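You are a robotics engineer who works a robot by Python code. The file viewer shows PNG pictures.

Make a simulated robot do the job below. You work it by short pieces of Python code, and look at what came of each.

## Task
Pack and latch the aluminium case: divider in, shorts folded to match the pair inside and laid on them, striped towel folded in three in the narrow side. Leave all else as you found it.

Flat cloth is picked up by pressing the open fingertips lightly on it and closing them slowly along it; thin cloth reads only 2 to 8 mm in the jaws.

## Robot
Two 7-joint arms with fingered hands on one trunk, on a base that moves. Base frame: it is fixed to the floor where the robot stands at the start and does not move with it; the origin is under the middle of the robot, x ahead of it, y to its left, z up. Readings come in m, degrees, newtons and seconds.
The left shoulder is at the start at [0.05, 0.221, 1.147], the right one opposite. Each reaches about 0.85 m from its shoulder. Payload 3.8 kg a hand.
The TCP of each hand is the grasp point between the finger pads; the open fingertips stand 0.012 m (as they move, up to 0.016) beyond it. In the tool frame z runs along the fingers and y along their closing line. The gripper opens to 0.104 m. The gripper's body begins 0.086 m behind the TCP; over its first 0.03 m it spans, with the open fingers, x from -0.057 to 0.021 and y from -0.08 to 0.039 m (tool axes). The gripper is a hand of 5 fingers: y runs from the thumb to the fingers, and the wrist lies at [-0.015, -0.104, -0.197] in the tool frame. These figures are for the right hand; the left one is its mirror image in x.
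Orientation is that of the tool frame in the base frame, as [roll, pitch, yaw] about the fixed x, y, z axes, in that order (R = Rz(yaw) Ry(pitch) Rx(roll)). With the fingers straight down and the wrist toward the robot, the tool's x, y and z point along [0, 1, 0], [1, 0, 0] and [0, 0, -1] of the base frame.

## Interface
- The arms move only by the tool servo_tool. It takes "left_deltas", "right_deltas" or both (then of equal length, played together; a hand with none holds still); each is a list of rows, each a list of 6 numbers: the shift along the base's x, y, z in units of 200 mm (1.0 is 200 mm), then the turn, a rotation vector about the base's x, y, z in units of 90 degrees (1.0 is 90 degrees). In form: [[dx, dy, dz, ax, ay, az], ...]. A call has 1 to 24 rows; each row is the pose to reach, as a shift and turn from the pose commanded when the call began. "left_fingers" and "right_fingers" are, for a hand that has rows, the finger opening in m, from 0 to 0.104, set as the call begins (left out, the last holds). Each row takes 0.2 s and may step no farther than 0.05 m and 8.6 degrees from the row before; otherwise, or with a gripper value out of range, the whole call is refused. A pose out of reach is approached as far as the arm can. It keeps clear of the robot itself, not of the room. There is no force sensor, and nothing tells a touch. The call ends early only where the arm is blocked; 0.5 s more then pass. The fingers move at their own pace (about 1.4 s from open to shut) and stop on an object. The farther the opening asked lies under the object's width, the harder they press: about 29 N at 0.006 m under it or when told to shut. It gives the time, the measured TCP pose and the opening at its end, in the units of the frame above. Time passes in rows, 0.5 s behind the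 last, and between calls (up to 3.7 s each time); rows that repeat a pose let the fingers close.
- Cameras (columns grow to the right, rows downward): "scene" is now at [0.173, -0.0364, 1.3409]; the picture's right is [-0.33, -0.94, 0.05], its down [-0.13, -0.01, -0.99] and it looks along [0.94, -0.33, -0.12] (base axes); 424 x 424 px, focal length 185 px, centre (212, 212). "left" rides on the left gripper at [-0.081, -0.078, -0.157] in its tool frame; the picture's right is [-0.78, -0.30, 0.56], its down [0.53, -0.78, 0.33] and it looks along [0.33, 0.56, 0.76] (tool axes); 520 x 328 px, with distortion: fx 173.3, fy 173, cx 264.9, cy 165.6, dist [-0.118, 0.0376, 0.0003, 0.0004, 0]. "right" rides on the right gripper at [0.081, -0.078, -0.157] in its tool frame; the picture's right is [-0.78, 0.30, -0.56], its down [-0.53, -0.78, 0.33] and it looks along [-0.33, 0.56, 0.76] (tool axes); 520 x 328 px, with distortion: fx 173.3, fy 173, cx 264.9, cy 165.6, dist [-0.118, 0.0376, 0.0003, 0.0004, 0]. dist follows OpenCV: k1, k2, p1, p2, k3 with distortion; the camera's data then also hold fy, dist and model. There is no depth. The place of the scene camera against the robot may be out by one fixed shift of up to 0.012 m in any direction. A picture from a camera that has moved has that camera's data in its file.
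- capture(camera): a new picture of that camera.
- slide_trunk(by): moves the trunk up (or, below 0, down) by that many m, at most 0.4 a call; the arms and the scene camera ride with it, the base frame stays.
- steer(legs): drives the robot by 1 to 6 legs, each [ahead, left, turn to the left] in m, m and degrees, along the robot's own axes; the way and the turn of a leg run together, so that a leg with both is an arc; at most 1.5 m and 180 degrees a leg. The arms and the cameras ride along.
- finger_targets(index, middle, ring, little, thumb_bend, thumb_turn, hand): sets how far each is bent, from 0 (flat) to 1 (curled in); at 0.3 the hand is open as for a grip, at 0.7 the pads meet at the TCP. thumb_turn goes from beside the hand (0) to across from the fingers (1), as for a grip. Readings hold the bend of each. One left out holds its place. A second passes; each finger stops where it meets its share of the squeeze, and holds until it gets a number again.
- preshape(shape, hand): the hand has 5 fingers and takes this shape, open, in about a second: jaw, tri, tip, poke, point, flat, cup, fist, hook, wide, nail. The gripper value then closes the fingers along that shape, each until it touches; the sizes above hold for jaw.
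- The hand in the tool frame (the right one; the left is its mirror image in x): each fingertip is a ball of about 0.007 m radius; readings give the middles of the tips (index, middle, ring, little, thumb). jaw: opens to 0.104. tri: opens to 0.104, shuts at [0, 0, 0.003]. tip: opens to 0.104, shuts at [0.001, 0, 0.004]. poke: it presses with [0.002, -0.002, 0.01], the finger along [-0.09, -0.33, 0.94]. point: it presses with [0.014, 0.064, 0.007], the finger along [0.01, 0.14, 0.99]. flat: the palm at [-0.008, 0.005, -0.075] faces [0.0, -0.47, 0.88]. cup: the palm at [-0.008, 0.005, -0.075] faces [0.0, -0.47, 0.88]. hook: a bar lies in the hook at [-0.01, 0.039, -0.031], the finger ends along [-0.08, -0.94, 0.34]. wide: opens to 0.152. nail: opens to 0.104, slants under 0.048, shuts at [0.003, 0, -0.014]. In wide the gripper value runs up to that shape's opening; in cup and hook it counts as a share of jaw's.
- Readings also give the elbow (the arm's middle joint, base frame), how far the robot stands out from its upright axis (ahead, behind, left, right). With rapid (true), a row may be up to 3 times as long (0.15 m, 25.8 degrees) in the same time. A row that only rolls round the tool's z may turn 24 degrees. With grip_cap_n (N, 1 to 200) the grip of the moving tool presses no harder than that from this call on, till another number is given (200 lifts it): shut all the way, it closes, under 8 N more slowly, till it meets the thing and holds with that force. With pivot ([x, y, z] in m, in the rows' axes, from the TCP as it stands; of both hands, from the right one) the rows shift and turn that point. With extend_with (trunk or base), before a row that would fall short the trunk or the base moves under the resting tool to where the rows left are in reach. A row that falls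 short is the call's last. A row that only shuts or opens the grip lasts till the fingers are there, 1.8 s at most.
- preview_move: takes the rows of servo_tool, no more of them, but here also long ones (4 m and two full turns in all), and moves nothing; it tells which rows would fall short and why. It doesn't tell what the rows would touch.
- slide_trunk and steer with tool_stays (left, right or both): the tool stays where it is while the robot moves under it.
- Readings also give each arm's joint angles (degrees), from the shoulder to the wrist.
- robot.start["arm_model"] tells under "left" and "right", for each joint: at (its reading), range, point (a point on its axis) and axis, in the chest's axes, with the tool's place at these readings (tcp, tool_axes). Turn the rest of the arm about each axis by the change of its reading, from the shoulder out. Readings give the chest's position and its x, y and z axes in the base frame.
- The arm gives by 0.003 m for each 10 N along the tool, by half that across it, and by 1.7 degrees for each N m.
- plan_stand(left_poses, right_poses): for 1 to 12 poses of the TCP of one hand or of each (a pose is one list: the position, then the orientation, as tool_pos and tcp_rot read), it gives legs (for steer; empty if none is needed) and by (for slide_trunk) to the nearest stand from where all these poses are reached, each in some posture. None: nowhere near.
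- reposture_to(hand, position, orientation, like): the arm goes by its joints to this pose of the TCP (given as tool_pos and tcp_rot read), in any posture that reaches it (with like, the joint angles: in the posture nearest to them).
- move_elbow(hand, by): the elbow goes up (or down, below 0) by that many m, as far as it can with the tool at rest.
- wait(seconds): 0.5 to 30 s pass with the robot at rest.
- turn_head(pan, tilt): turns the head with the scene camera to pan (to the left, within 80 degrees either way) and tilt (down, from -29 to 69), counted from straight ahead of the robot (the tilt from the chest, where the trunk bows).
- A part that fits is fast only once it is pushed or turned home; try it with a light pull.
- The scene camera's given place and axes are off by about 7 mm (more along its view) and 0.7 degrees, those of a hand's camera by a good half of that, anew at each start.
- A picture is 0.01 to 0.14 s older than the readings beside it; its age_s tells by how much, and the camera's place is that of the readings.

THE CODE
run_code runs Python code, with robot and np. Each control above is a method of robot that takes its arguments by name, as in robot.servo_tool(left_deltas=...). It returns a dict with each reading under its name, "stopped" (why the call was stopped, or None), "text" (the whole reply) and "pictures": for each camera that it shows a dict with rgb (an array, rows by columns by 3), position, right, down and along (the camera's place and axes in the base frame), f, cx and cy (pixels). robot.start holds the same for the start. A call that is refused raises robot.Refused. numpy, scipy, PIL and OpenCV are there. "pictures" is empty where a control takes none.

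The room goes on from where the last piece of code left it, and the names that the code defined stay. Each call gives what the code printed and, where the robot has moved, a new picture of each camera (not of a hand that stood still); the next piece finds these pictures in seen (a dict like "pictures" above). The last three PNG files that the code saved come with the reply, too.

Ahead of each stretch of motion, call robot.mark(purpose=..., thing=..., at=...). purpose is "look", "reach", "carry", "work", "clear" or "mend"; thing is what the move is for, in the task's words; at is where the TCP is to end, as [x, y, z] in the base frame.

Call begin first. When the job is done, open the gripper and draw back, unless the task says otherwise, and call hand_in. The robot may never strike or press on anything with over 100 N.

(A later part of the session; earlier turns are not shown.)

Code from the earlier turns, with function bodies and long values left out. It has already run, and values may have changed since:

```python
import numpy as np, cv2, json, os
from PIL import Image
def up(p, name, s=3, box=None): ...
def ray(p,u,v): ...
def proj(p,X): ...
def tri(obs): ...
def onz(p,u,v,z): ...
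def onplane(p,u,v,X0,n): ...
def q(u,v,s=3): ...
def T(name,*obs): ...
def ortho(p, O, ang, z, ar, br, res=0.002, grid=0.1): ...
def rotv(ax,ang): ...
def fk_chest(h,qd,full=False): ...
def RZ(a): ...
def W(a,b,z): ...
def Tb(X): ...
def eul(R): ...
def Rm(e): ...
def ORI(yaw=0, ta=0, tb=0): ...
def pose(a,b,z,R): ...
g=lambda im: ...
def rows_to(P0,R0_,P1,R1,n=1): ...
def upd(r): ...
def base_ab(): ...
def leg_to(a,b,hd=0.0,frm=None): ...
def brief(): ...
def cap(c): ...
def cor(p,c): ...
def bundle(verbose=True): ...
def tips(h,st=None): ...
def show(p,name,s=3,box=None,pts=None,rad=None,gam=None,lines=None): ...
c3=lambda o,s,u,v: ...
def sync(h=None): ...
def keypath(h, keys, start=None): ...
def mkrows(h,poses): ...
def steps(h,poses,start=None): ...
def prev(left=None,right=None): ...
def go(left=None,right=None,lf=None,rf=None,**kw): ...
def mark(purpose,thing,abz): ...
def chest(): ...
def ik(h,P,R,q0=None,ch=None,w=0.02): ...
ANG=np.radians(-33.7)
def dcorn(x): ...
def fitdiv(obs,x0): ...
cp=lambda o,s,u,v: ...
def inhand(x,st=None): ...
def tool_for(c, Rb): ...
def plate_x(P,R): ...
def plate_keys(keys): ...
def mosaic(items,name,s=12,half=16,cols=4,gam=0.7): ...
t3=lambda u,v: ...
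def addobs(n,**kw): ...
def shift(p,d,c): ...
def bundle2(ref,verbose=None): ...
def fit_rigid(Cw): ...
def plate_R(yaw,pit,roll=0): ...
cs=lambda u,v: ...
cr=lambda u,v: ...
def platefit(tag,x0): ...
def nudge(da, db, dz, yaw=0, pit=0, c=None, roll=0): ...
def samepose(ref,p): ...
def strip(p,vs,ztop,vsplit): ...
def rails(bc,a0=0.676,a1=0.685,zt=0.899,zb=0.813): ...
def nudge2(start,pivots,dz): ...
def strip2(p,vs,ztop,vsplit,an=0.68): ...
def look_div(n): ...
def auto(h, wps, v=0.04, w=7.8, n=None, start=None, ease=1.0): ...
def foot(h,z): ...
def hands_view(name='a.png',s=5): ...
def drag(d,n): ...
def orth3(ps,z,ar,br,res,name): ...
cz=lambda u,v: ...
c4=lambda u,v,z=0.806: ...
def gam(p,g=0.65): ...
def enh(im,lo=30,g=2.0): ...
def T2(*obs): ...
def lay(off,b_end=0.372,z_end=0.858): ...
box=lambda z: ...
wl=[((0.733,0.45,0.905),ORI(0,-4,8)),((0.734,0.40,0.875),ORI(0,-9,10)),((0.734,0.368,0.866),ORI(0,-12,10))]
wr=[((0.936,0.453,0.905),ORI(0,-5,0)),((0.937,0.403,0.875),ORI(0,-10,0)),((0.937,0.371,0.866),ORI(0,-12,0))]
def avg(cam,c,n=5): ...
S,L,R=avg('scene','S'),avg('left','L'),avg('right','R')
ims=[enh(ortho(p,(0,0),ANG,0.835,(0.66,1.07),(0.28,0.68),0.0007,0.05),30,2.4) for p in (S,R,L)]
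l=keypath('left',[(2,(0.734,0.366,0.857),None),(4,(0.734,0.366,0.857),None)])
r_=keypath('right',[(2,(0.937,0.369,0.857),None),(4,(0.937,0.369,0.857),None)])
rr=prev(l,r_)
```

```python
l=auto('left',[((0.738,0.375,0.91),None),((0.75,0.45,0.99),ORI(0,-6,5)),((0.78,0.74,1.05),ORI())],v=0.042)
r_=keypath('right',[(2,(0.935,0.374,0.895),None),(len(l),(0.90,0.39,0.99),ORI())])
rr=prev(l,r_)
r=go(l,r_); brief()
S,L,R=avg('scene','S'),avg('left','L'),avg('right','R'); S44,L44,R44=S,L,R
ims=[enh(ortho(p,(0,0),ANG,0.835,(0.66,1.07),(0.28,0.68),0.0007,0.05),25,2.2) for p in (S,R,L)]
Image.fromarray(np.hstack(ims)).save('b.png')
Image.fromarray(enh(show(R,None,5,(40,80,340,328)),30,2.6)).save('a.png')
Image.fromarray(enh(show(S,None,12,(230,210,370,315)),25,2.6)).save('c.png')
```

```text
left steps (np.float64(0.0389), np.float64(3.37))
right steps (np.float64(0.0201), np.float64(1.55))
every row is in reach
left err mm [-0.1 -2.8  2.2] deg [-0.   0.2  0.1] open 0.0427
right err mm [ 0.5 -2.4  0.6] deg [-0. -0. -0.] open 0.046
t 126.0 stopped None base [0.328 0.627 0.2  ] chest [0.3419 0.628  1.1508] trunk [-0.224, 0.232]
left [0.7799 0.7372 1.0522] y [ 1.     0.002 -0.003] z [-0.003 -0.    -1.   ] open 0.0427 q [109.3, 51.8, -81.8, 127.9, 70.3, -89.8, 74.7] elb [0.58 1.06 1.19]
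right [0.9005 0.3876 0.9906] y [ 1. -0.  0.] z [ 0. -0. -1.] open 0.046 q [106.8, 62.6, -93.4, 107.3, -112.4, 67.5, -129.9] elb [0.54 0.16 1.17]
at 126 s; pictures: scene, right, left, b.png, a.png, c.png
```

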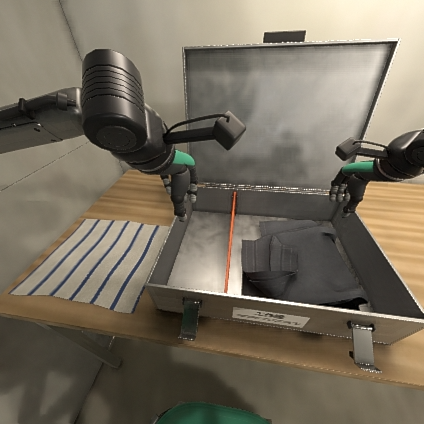

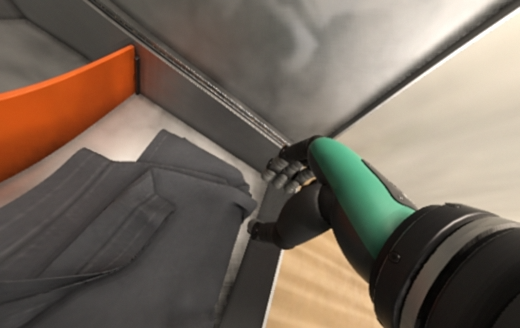

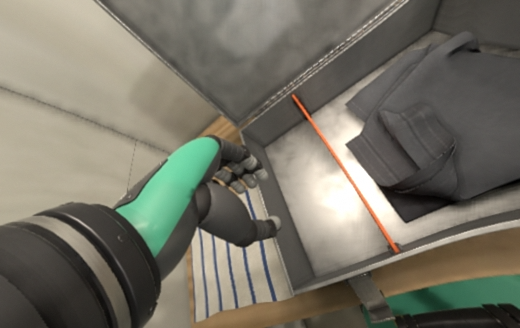

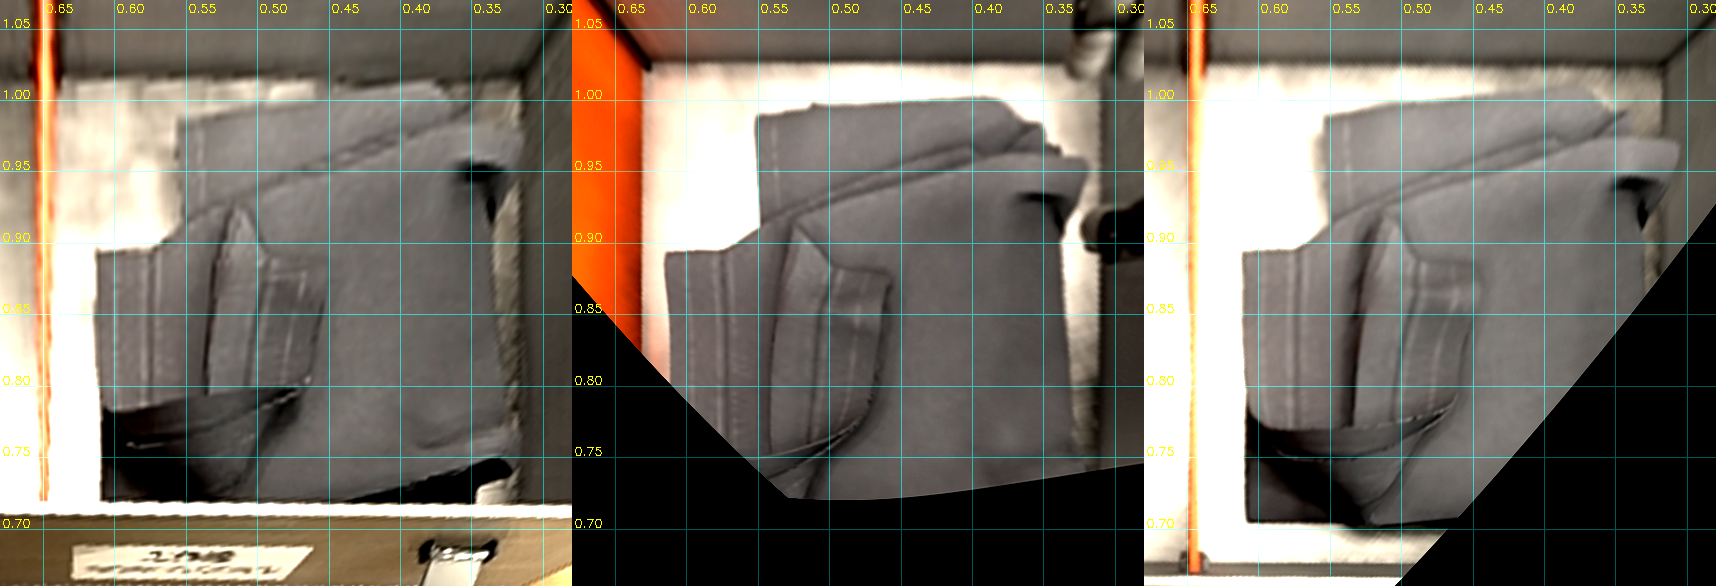

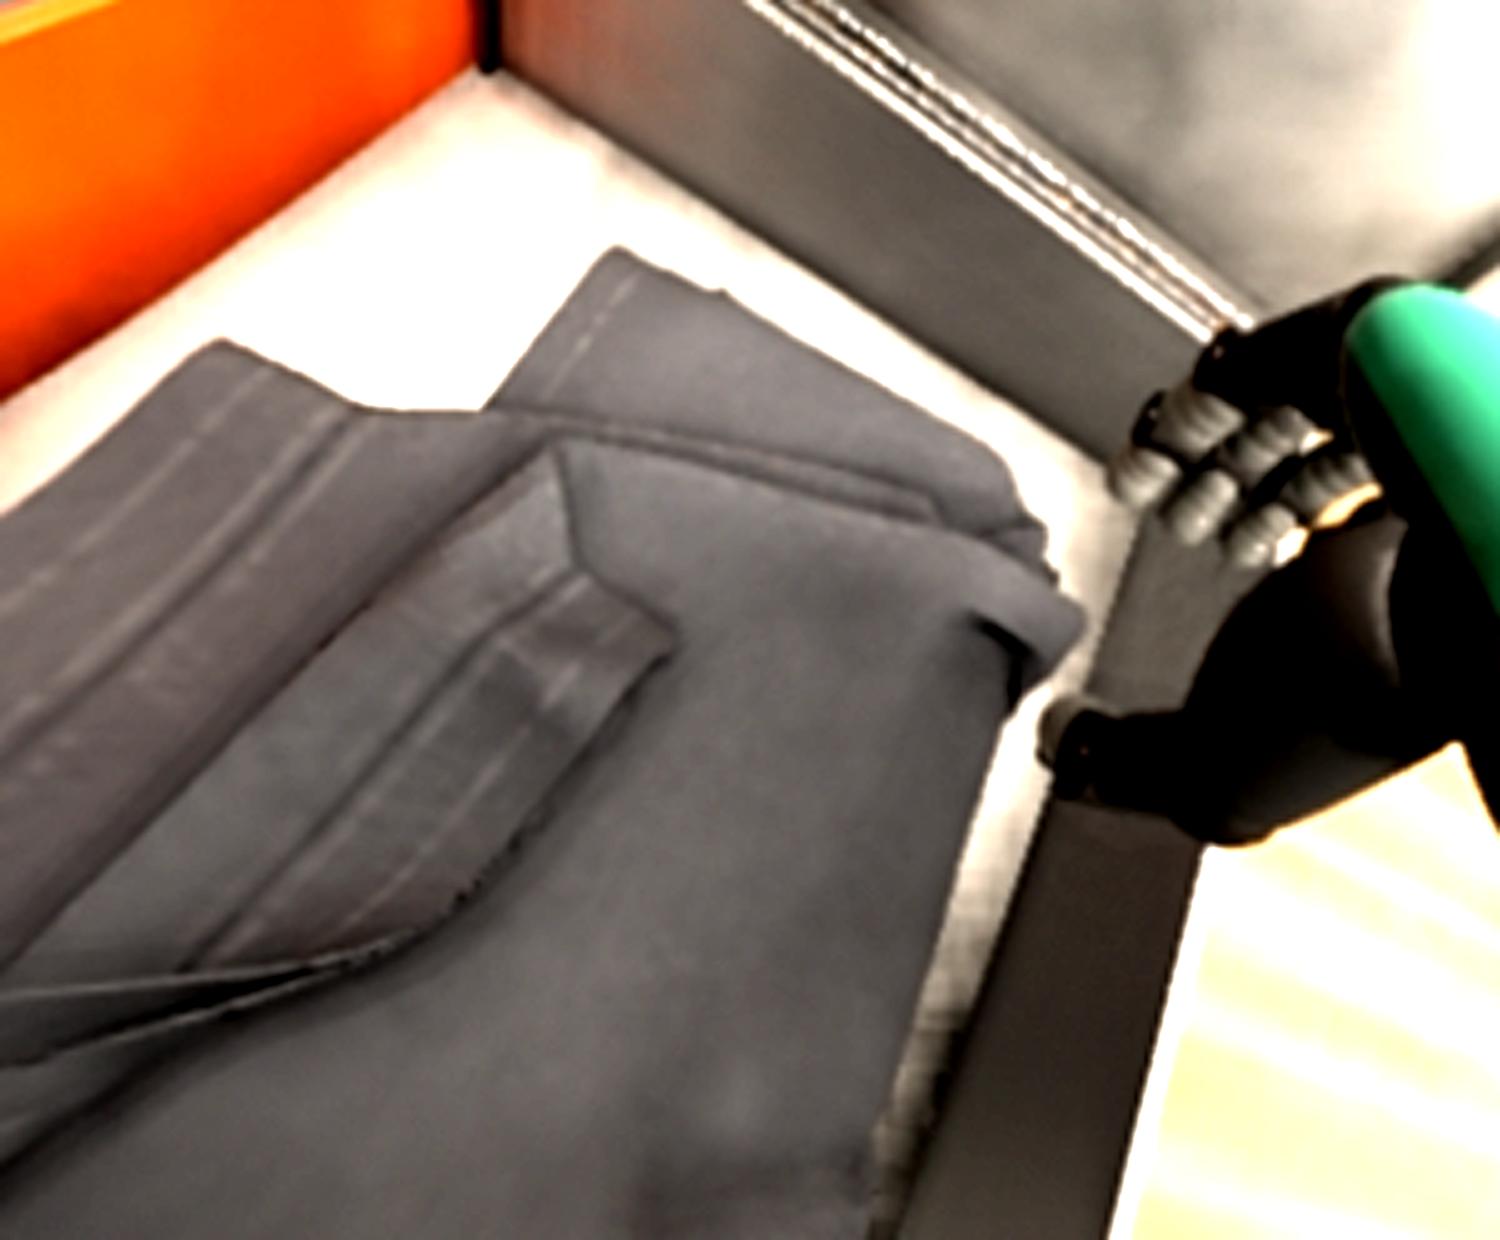

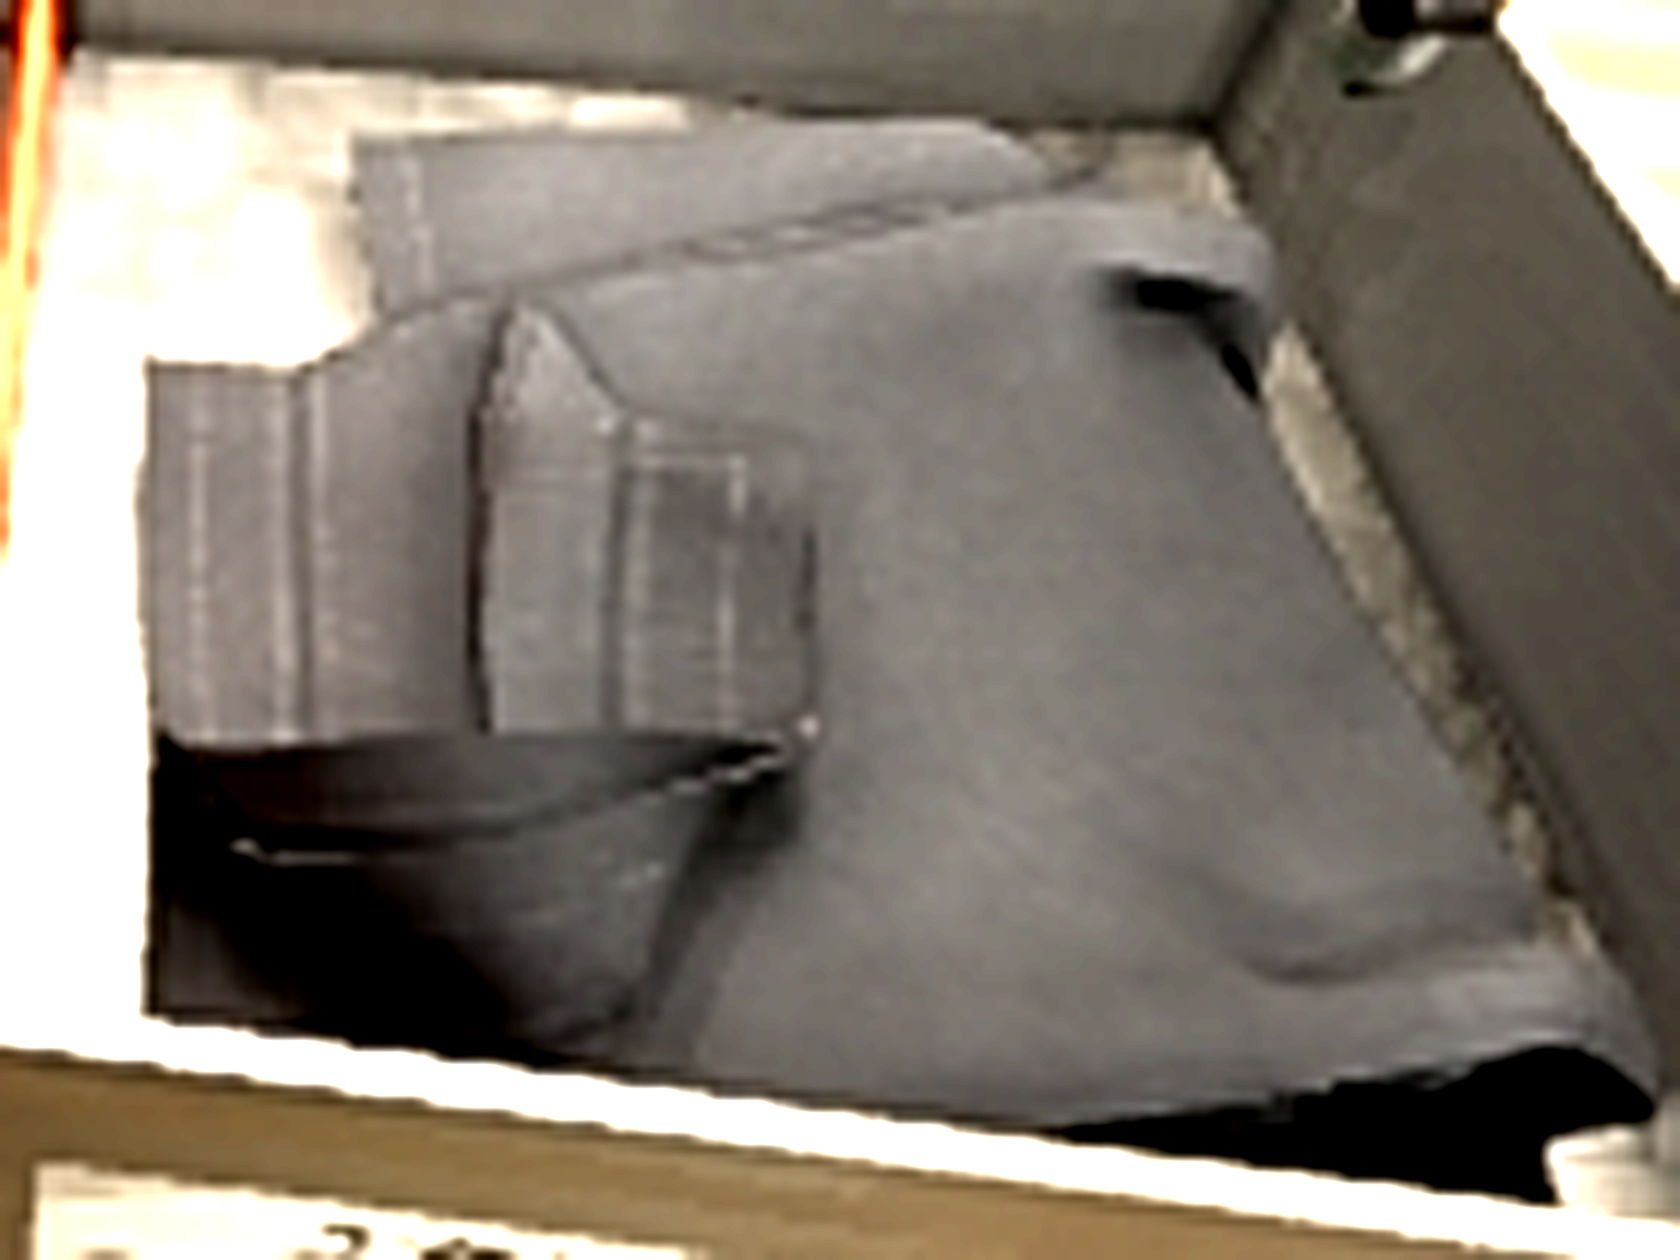

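```python
Image.fromarray(enh(show(L,None,8,(335,20,520,235)),30,2.2)).save('a.png')
sS=lambda u,v:(S44,*cp((230,210),12,u,v)); sR=lambda u,v:(R44,*cp((40,80),5,u,v)); sL=lambda u,v:(L44,*cp((335,20),8,u,v))
print('flap corner',T2(sS(815,442),sR(678,632)))
print('flap notch',T2(sS(628,418),sR(582,567)))
print('fold far end',T2(sS(520,305),sR(556,448)))
print('lower waist corner',T2(sS(146,366),sR(218,340)))
print('hem corner',T2(sS(355,143),sR(616,247)))
```

```text
flap corner (array([0.875, 0.457, 0.851]), array([0.0027, 0.0027]))
flap notch (array([0.882, 0.494, 0.843]), array([0.0004, 0.0004]))
fold far end (array([0.908, 0.52 , 0.853]), array([0.0001, 0.0001]))
lower waist corner (array([0.892, 0.613, 0.836]), array([0.0007, 0.0007]))
hem corner (array([0.994, 0.553, 0.825]), array([0.0001, 0.0001]))
at 126 s; pictures: a.png
```

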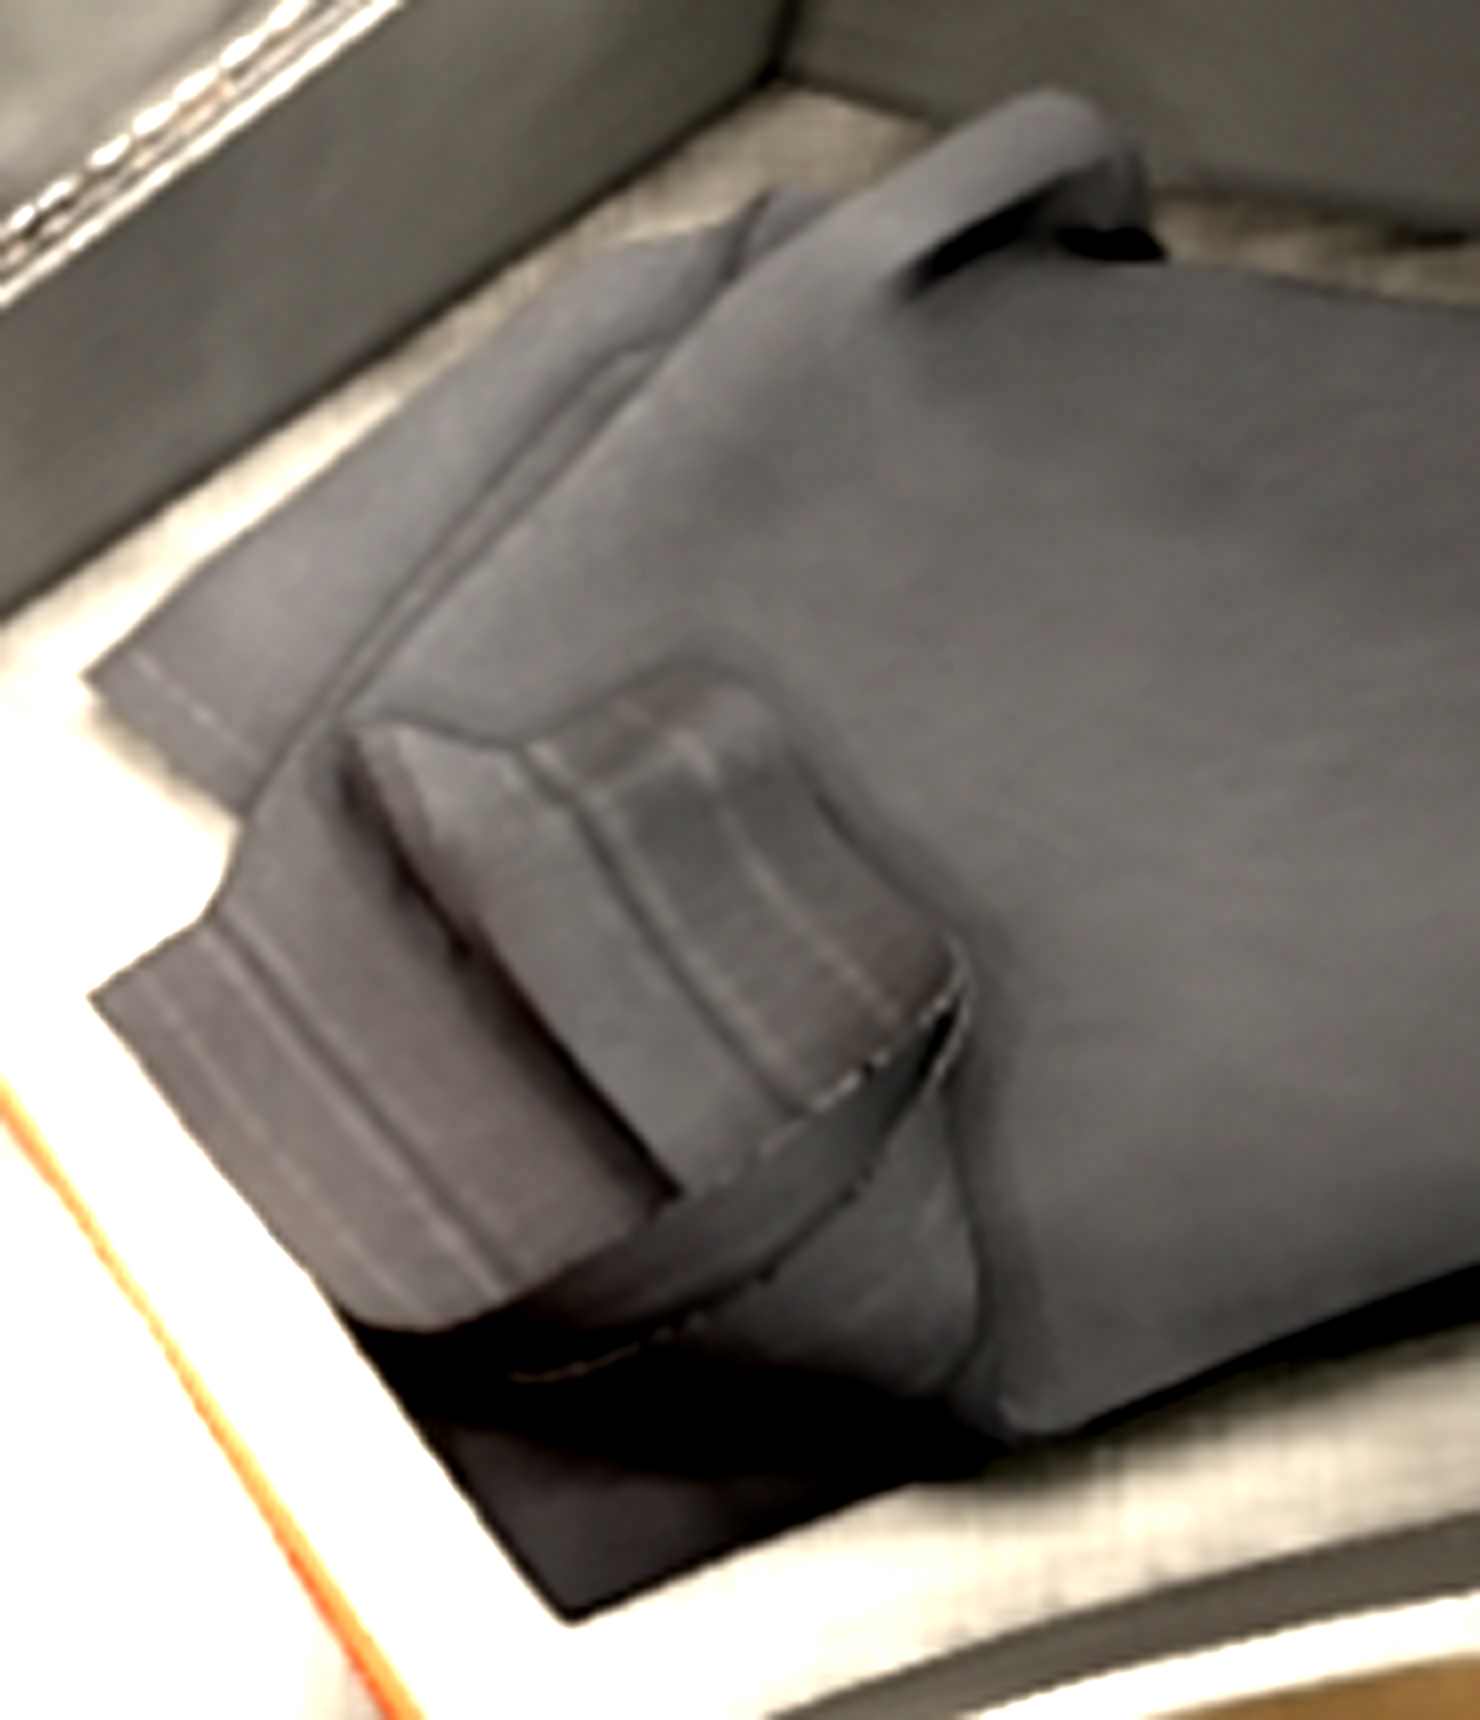

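```python
print('flap corner',T2(sS(812,440),sR(678,632),sL(700,668)))
print('flap notch',T2(sS(628,418),sR(582,567),sL(525,750)))
print('fold far end',T2(sS(520,305),sR(556,448),sL(355,725)))
print('lower waist corner',T2(sS(146,366),sR(218,340),sL(90,995)))
print('hem corner',T2(sS(355,143),sR(616,247),sL(84,682)))
print('prow',T2(sS(808,725),sL(955,940)))
print('prow wedge',T2(sS(785,752),sL(955,1000),sR(370,958)))
print('outer wall left end',T2(sS(238,847),sL(515,1378)))
print('wall foot',T2(sS(630,1025),sL(965,1365)))
print('far arch',T2(sS(1262,250),sL(1075,95),sR(1085,615)))
print('far arch foot',T2(sS(1112,282),sL(905,290),sR(972,612)))
for p,n in((S44,'S'),(L44,'L'),(R44,'R')): print(n,Tb(p['position']))
```

```text
flap corner (array([0.873, 0.457, 0.852]), array([0.0015, 0.0033, 0.0019]))
flap notch (array([0.881, 0.494, 0.845]), array([0.0018, 0.0004, 0.0018]))
fold far end (array([0.908, 0.519, 0.855]), array([0.0011, 0.0003, 0.0014]))
lower waist corner (array([0.892, 0.612, 0.837]), array([0.0015, 0.0009, 0.0016]))
hem corner (array([0.993, 0.553, 0.826]), array([0.0005, 0.0002, 0.0005]))
prow (array([0.786, 0.475, 0.862]), array([0.0003, 0.0003]))
prow wedge (array([0.776, 0.483, 0.864]), array([0.0012, 0.0016, 0.0015]))
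outer wall left end (array([0.751, 0.59 , 0.849]), array([0.0018, 0.0018]))
wall foot (array([0.718, 0.523, 0.856]), array([0.0037, 0.0037]))
far arch (array([0.944, 0.332, 0.86 ]), array([0.0019, 0.0026, 0.0019]))
far arch foot (array([0.923, 0.377, 0.864]), array([0.0006, 0.0014, 0.0011]))
S [0.5016 0.6396 1.2797]
L [0.6999 0.6527 1.2078]
R [0.8206 0.4699 1.1475]
at 126 s; pictures: none, as the robot has not moved
```

```python
mark('mend','shorts',(0.818,0.585,0.85))
r_=keypath('right',[(3,(0.84,0.415,0.895),None),(6,(0.821,0.435,0.850),None),(8,(0.820,0.465,0.847),None),(13,(0.817,0.55,0.848),None),(16,(0.815,0.59,0.850),None)])
l=keypath('left',[(8,(0.785,0.80,1.06),None)])
l=l+[l[-1]]*8
rr=prev(l,r_)
r=go(l,r_,rf=0.068); brief()
S,L,R=avg('scene','S',3),avg('left','L',3),avg('right','R',3)
Image.fromarray(enh(show(L,None,6,(335,20,520,235)),25,2.0)).save('a.png')
Image.fromarray(enh(show(S,None,8,(210,190,380,315)),20,2.2)).save('c.png')
```

```text
left steps (np.float64(0.0099), np.float64(0.0))
right steps (np.float64(0.046), np.float64(0.0))
every row is in reach
left err mm [-0.9  0.1 -0.2] deg [0.1 0.3 0.1] open 0.0427
right err mm [-0.3 -3.  -0.4] deg [-0.2  0.1 -0.1] open 0.0678
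t 129.7 stopped None base [0.328 0.627 0.2  ] chest [0.3424 0.6271 1.152 ] trunk [-0.224, 0.232]
left [0.7841 0.8001 1.0598] y [ 1.     0.002 -0.005] z [-0.005  0.002 -1.   ] open 0.0427 q [108.4, 63.4, -79.4, 129.0, 72.7, -87.1, 64.8] elb [0.53 1.1  1.18]
right [0.8147 0.587  0.8496] y [ 1.    -0.002 -0.002] z [-0.002 -0.003 -1.   ] open 0.0678 q [91.6, 36.3, -100.6, 116.1, -138.9, 76.7, -90.1] elb [0.63 0.26 1.11]
at 130 s; pictures: scene, right, left, a.png, c.png
```

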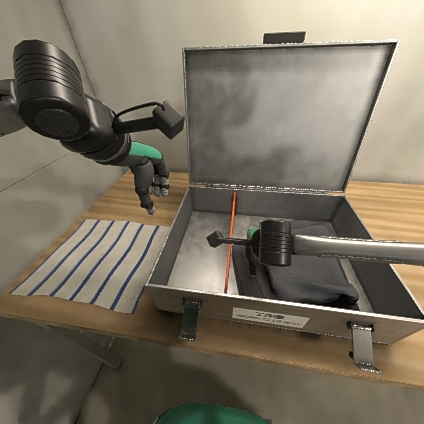

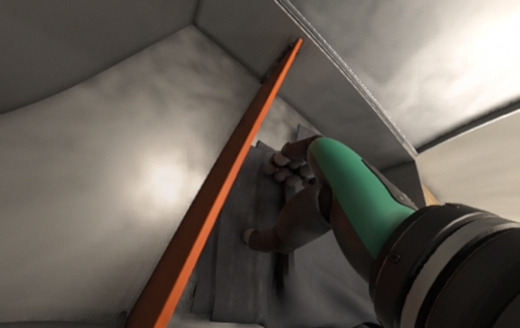

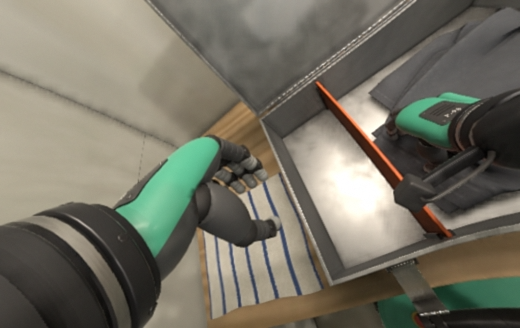

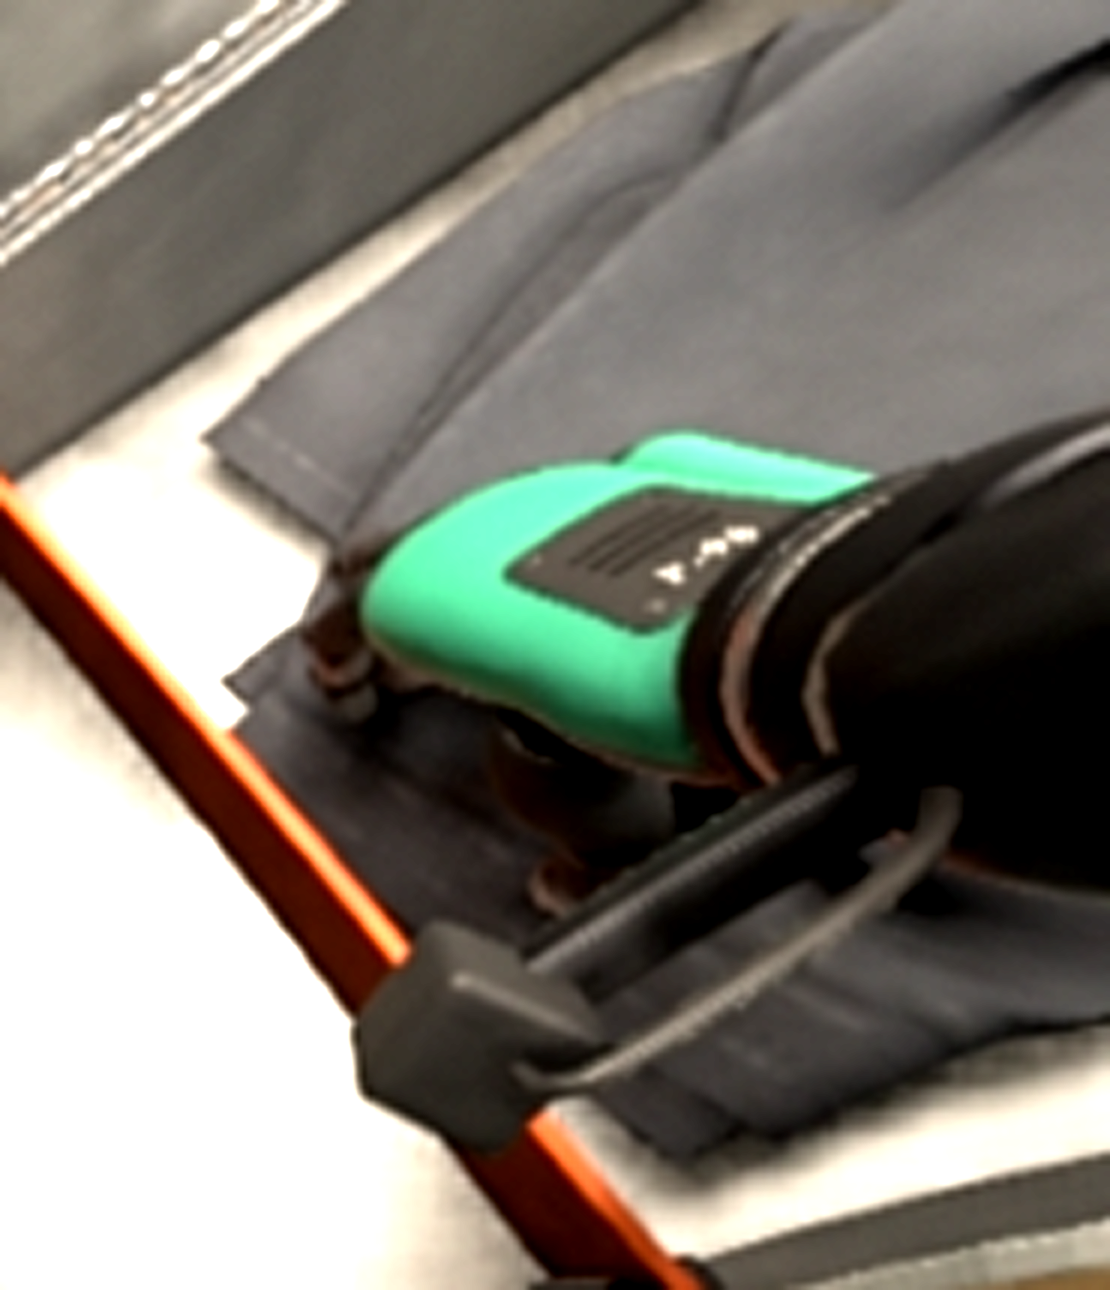

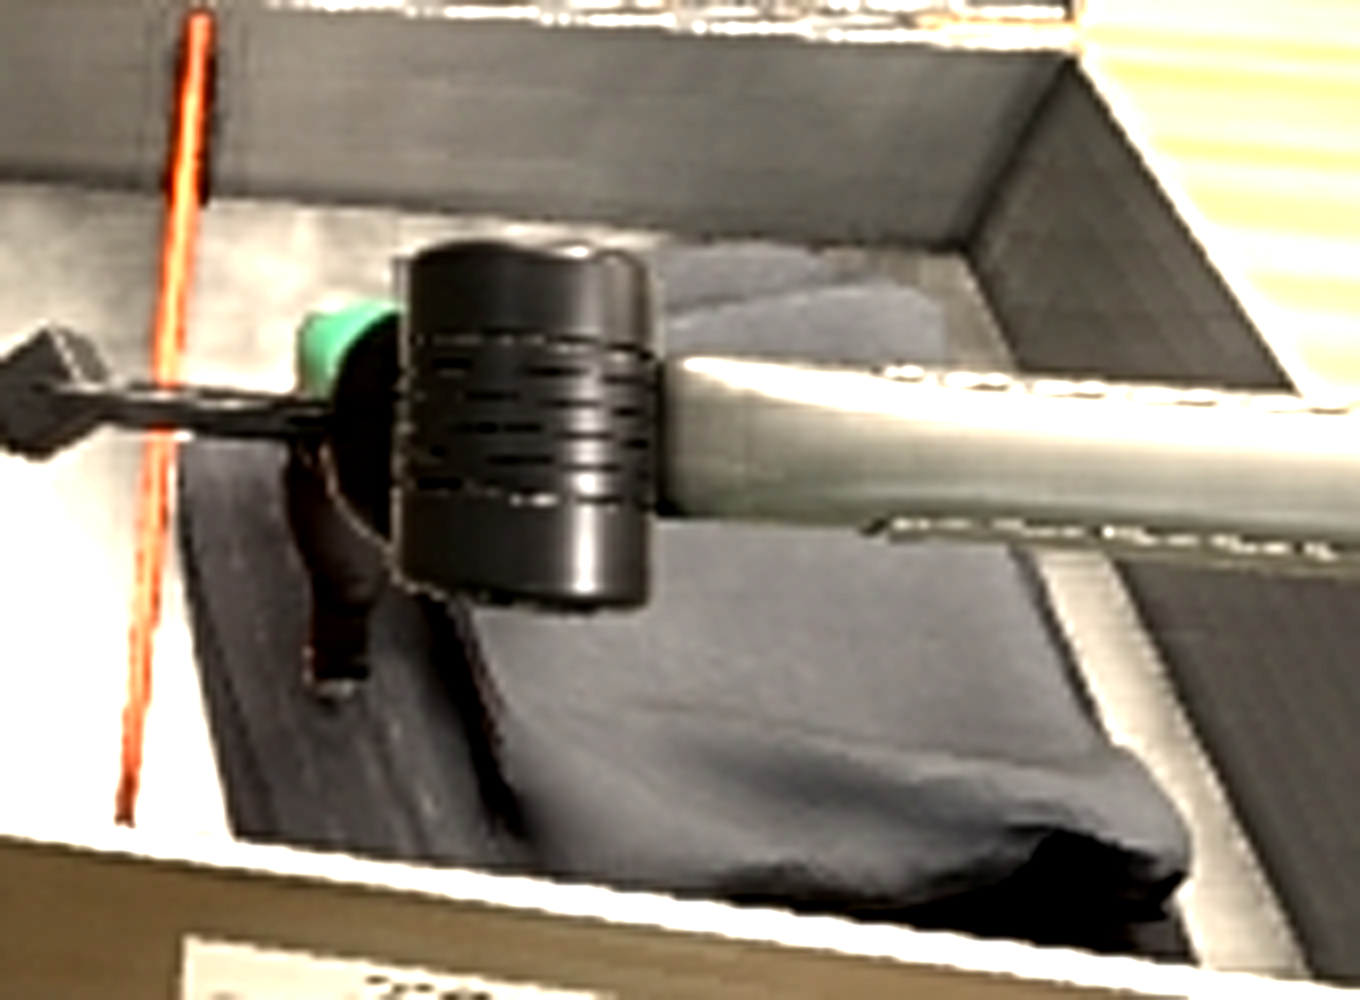

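```python
mark('clear','shorts',(0.83,0.52,1.06))
r_=auto('right',[((0.815,0.588,0.90),None),((0.83,0.54,1.06),None)],v=0.04)
r=go(None,r_); brief()
S,L,R=avg('scene','S'),avg('left','L'),avg('right','R'); S45,L45,R45=S,L,R
ims=[enh(ortho(p,(0,0),ANG,0.838,(0.66,1.07),(0.28,0.68),0.0007,0.05),20,2.0) for p in (S,R,L)]
Image.fromarray(np.hstack(ims)).save('b.png')
Image.fromarray(enh(show(L,None,7,(345,0,520,235)),25,2.0)).save('a.png')
Image.fromarray(enh(show(S,None,12,(225,210,370,315)),20,2.3)).save('c.png')
```

```text
right err mm [-2.2 -1.4 -1.6] deg [ 0.   0.1 -0.1] open 0.0678
t 131.6 stopped None base [0.328 0.627 0.2  ] chest [0.3424 0.6268 1.1517] trunk [-0.224, 0.232]
left [0.784  0.8001 1.0598] y [ 1.     0.002 -0.005] z [-0.005  0.002 -1.   ] open 0.0427 q [108.4, 63.4, -79.3, 129.0, 72.7, -87.1, 64.8] elb [0.53 1.1  1.18]
right [0.8278 0.5386 1.0584] y [ 1.    -0.002 -0.002] z [-0.002  0.    -1.   ] open 0.0678 q [110.7, 45.2, -84.5, 116.9, -110.7, 87.4, -108.2] elb [0.6  0.22 1.2 ]
at 132 s; pictures: scene, right, b.png, a.png, c.png
```

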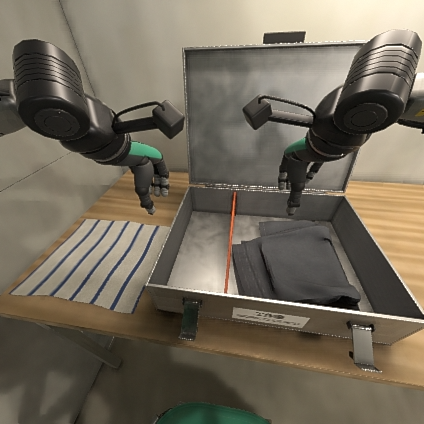

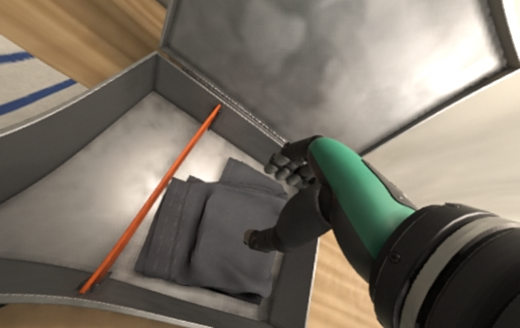

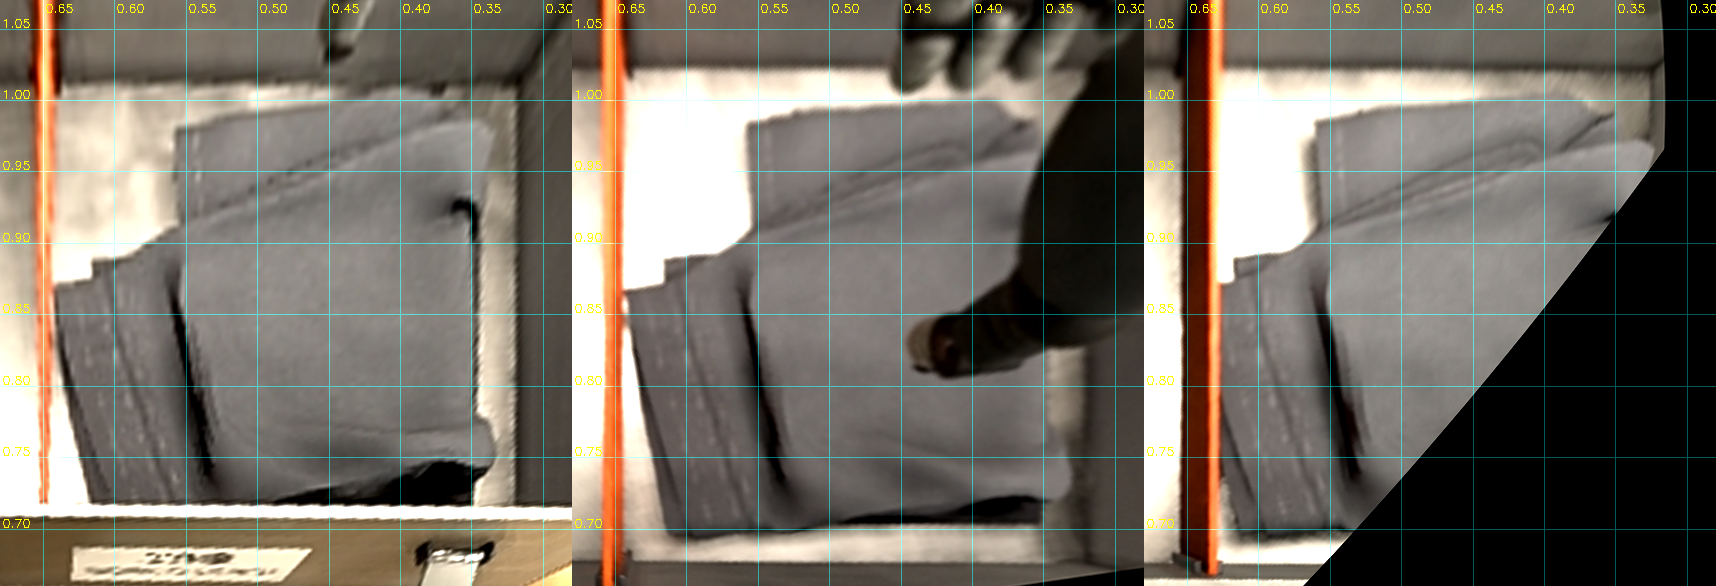

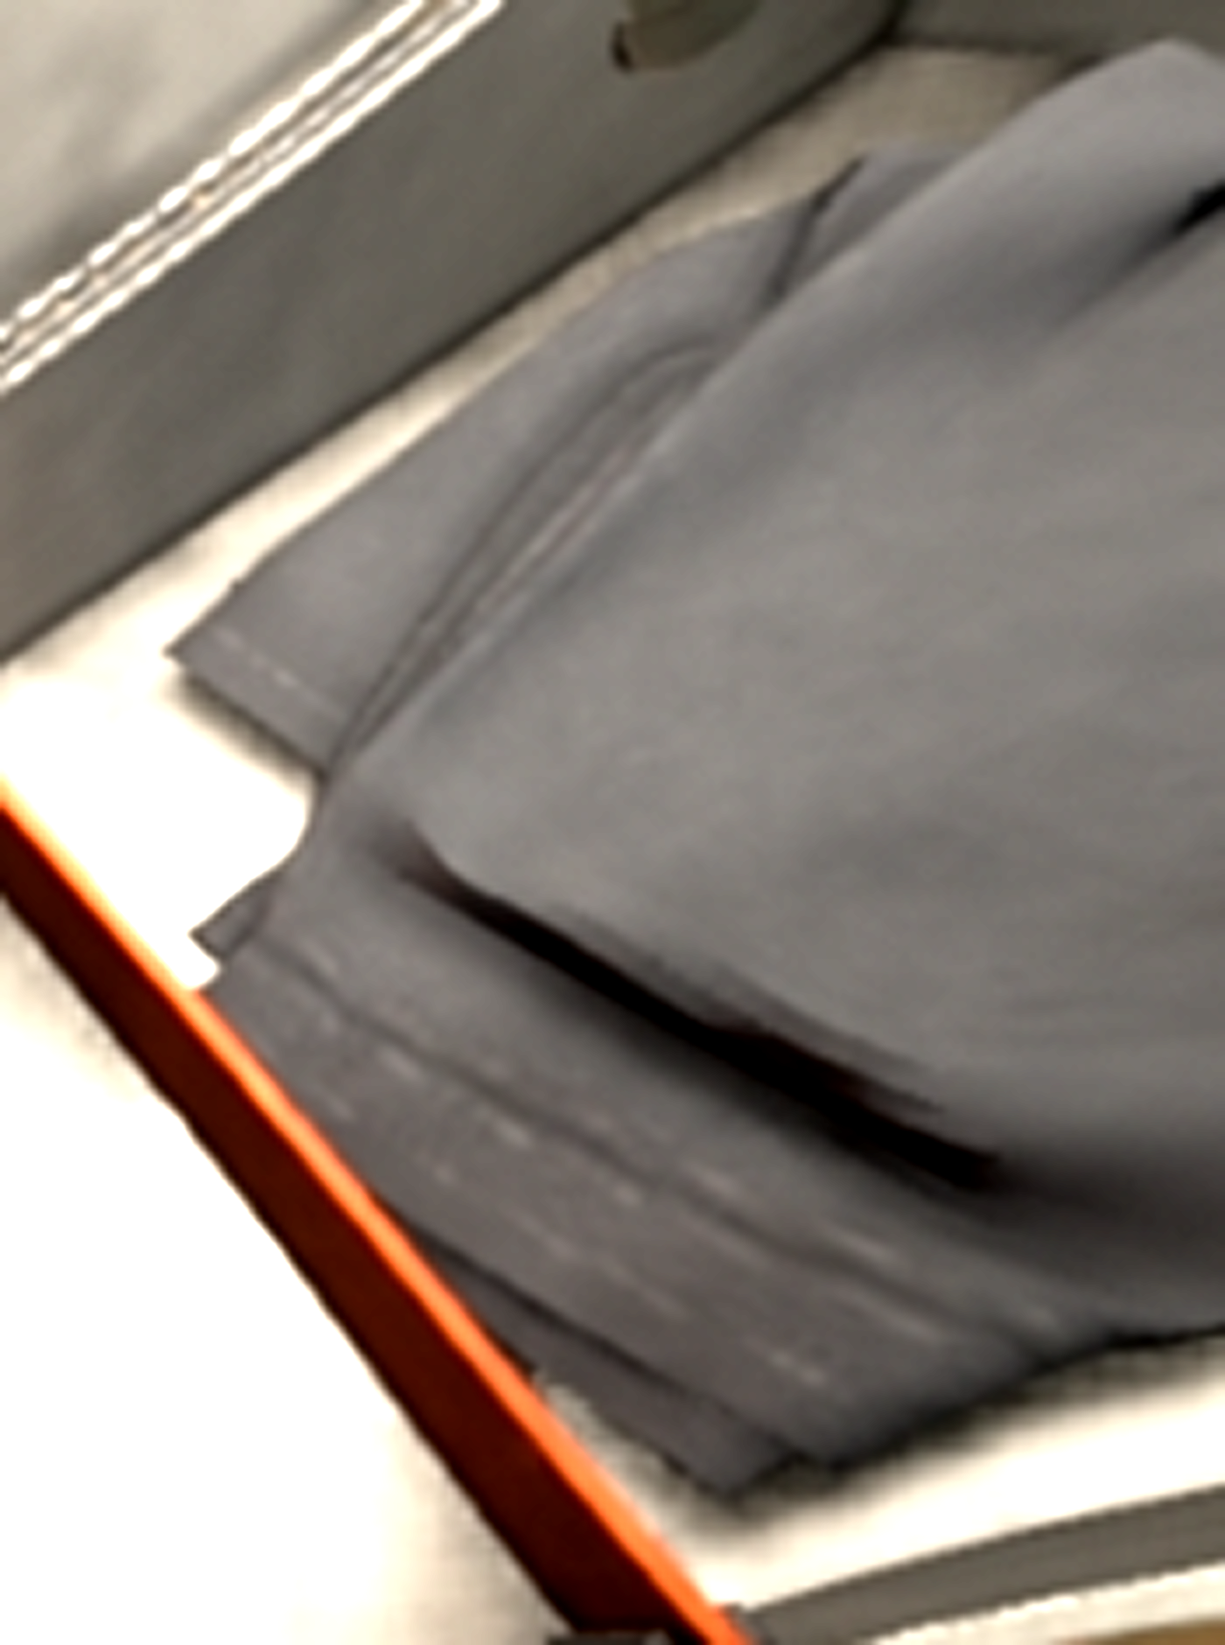

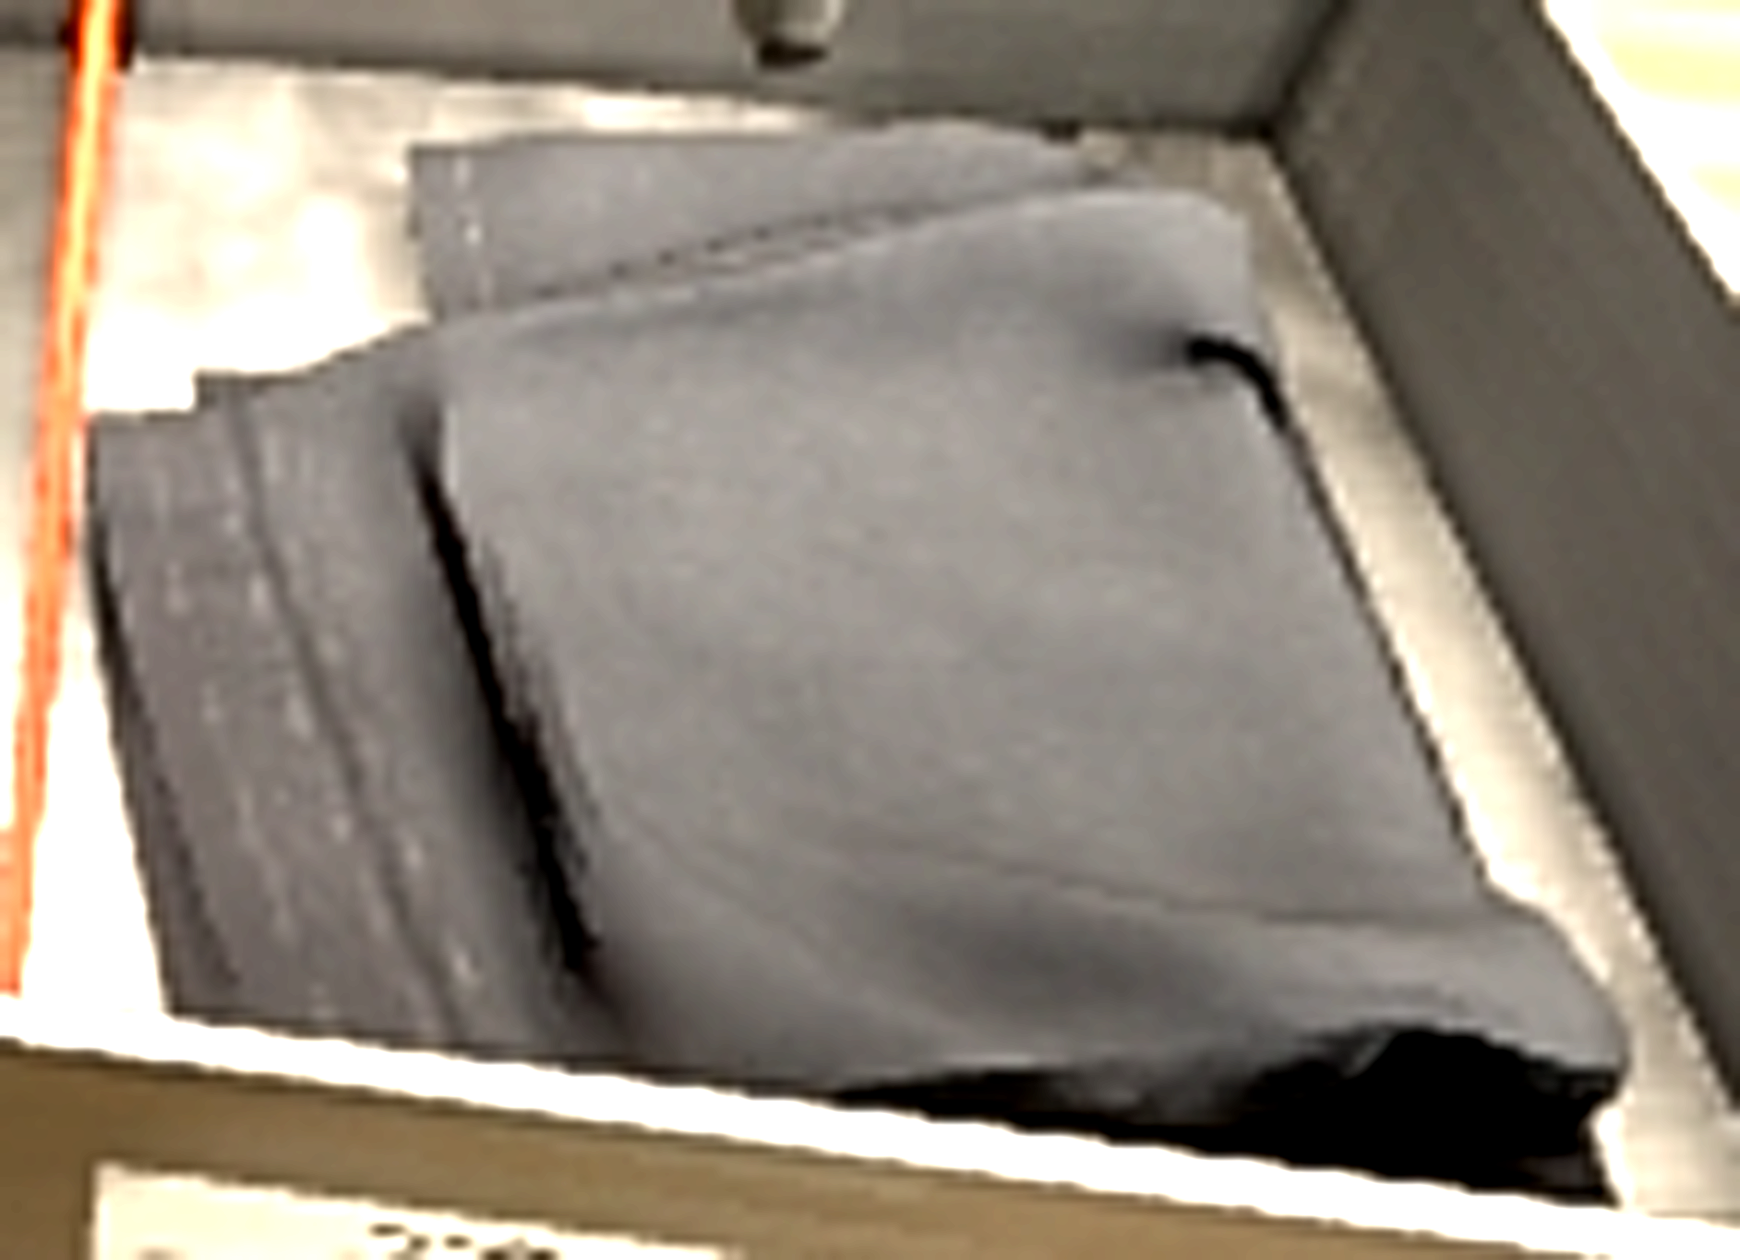

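```python
mark('mend','shorts',(0.862,0.462,0.843))
Rd=ORI(0,0,10)
r_=keypath('right',[(4,(0.848,0.50,0.90),Rd),(7,(0.853,0.492,0.850),None),(9,(0.853,0.491,0.8445),None)])
print(steps('right',r_))
r=go(None,r_,rf=0.06); print(Tb(tips('right')))
S,L,R=avg('scene','S',2),avg('left','L',2),avg('right','R',2)
Image.fromarray(enh(show(R,None,5,(100,60,340,300)),15,2.2)).save('a.png')
```

```text
(np.float64(0.0491), np.float64(3.36))
right err mm [-0.7 -1.1  5.5] deg [ 0.1 -0.7  0.2] open 0.0578
[[0.8872 0.4962 0.8393]
 [0.886  0.4792 0.8399]
 [0.8892 0.463  0.8436]
 [0.8918 0.4481 0.8554]
 [0.8145 0.49   0.8527]]
at 134 s; pictures: scene, right, a.png
```

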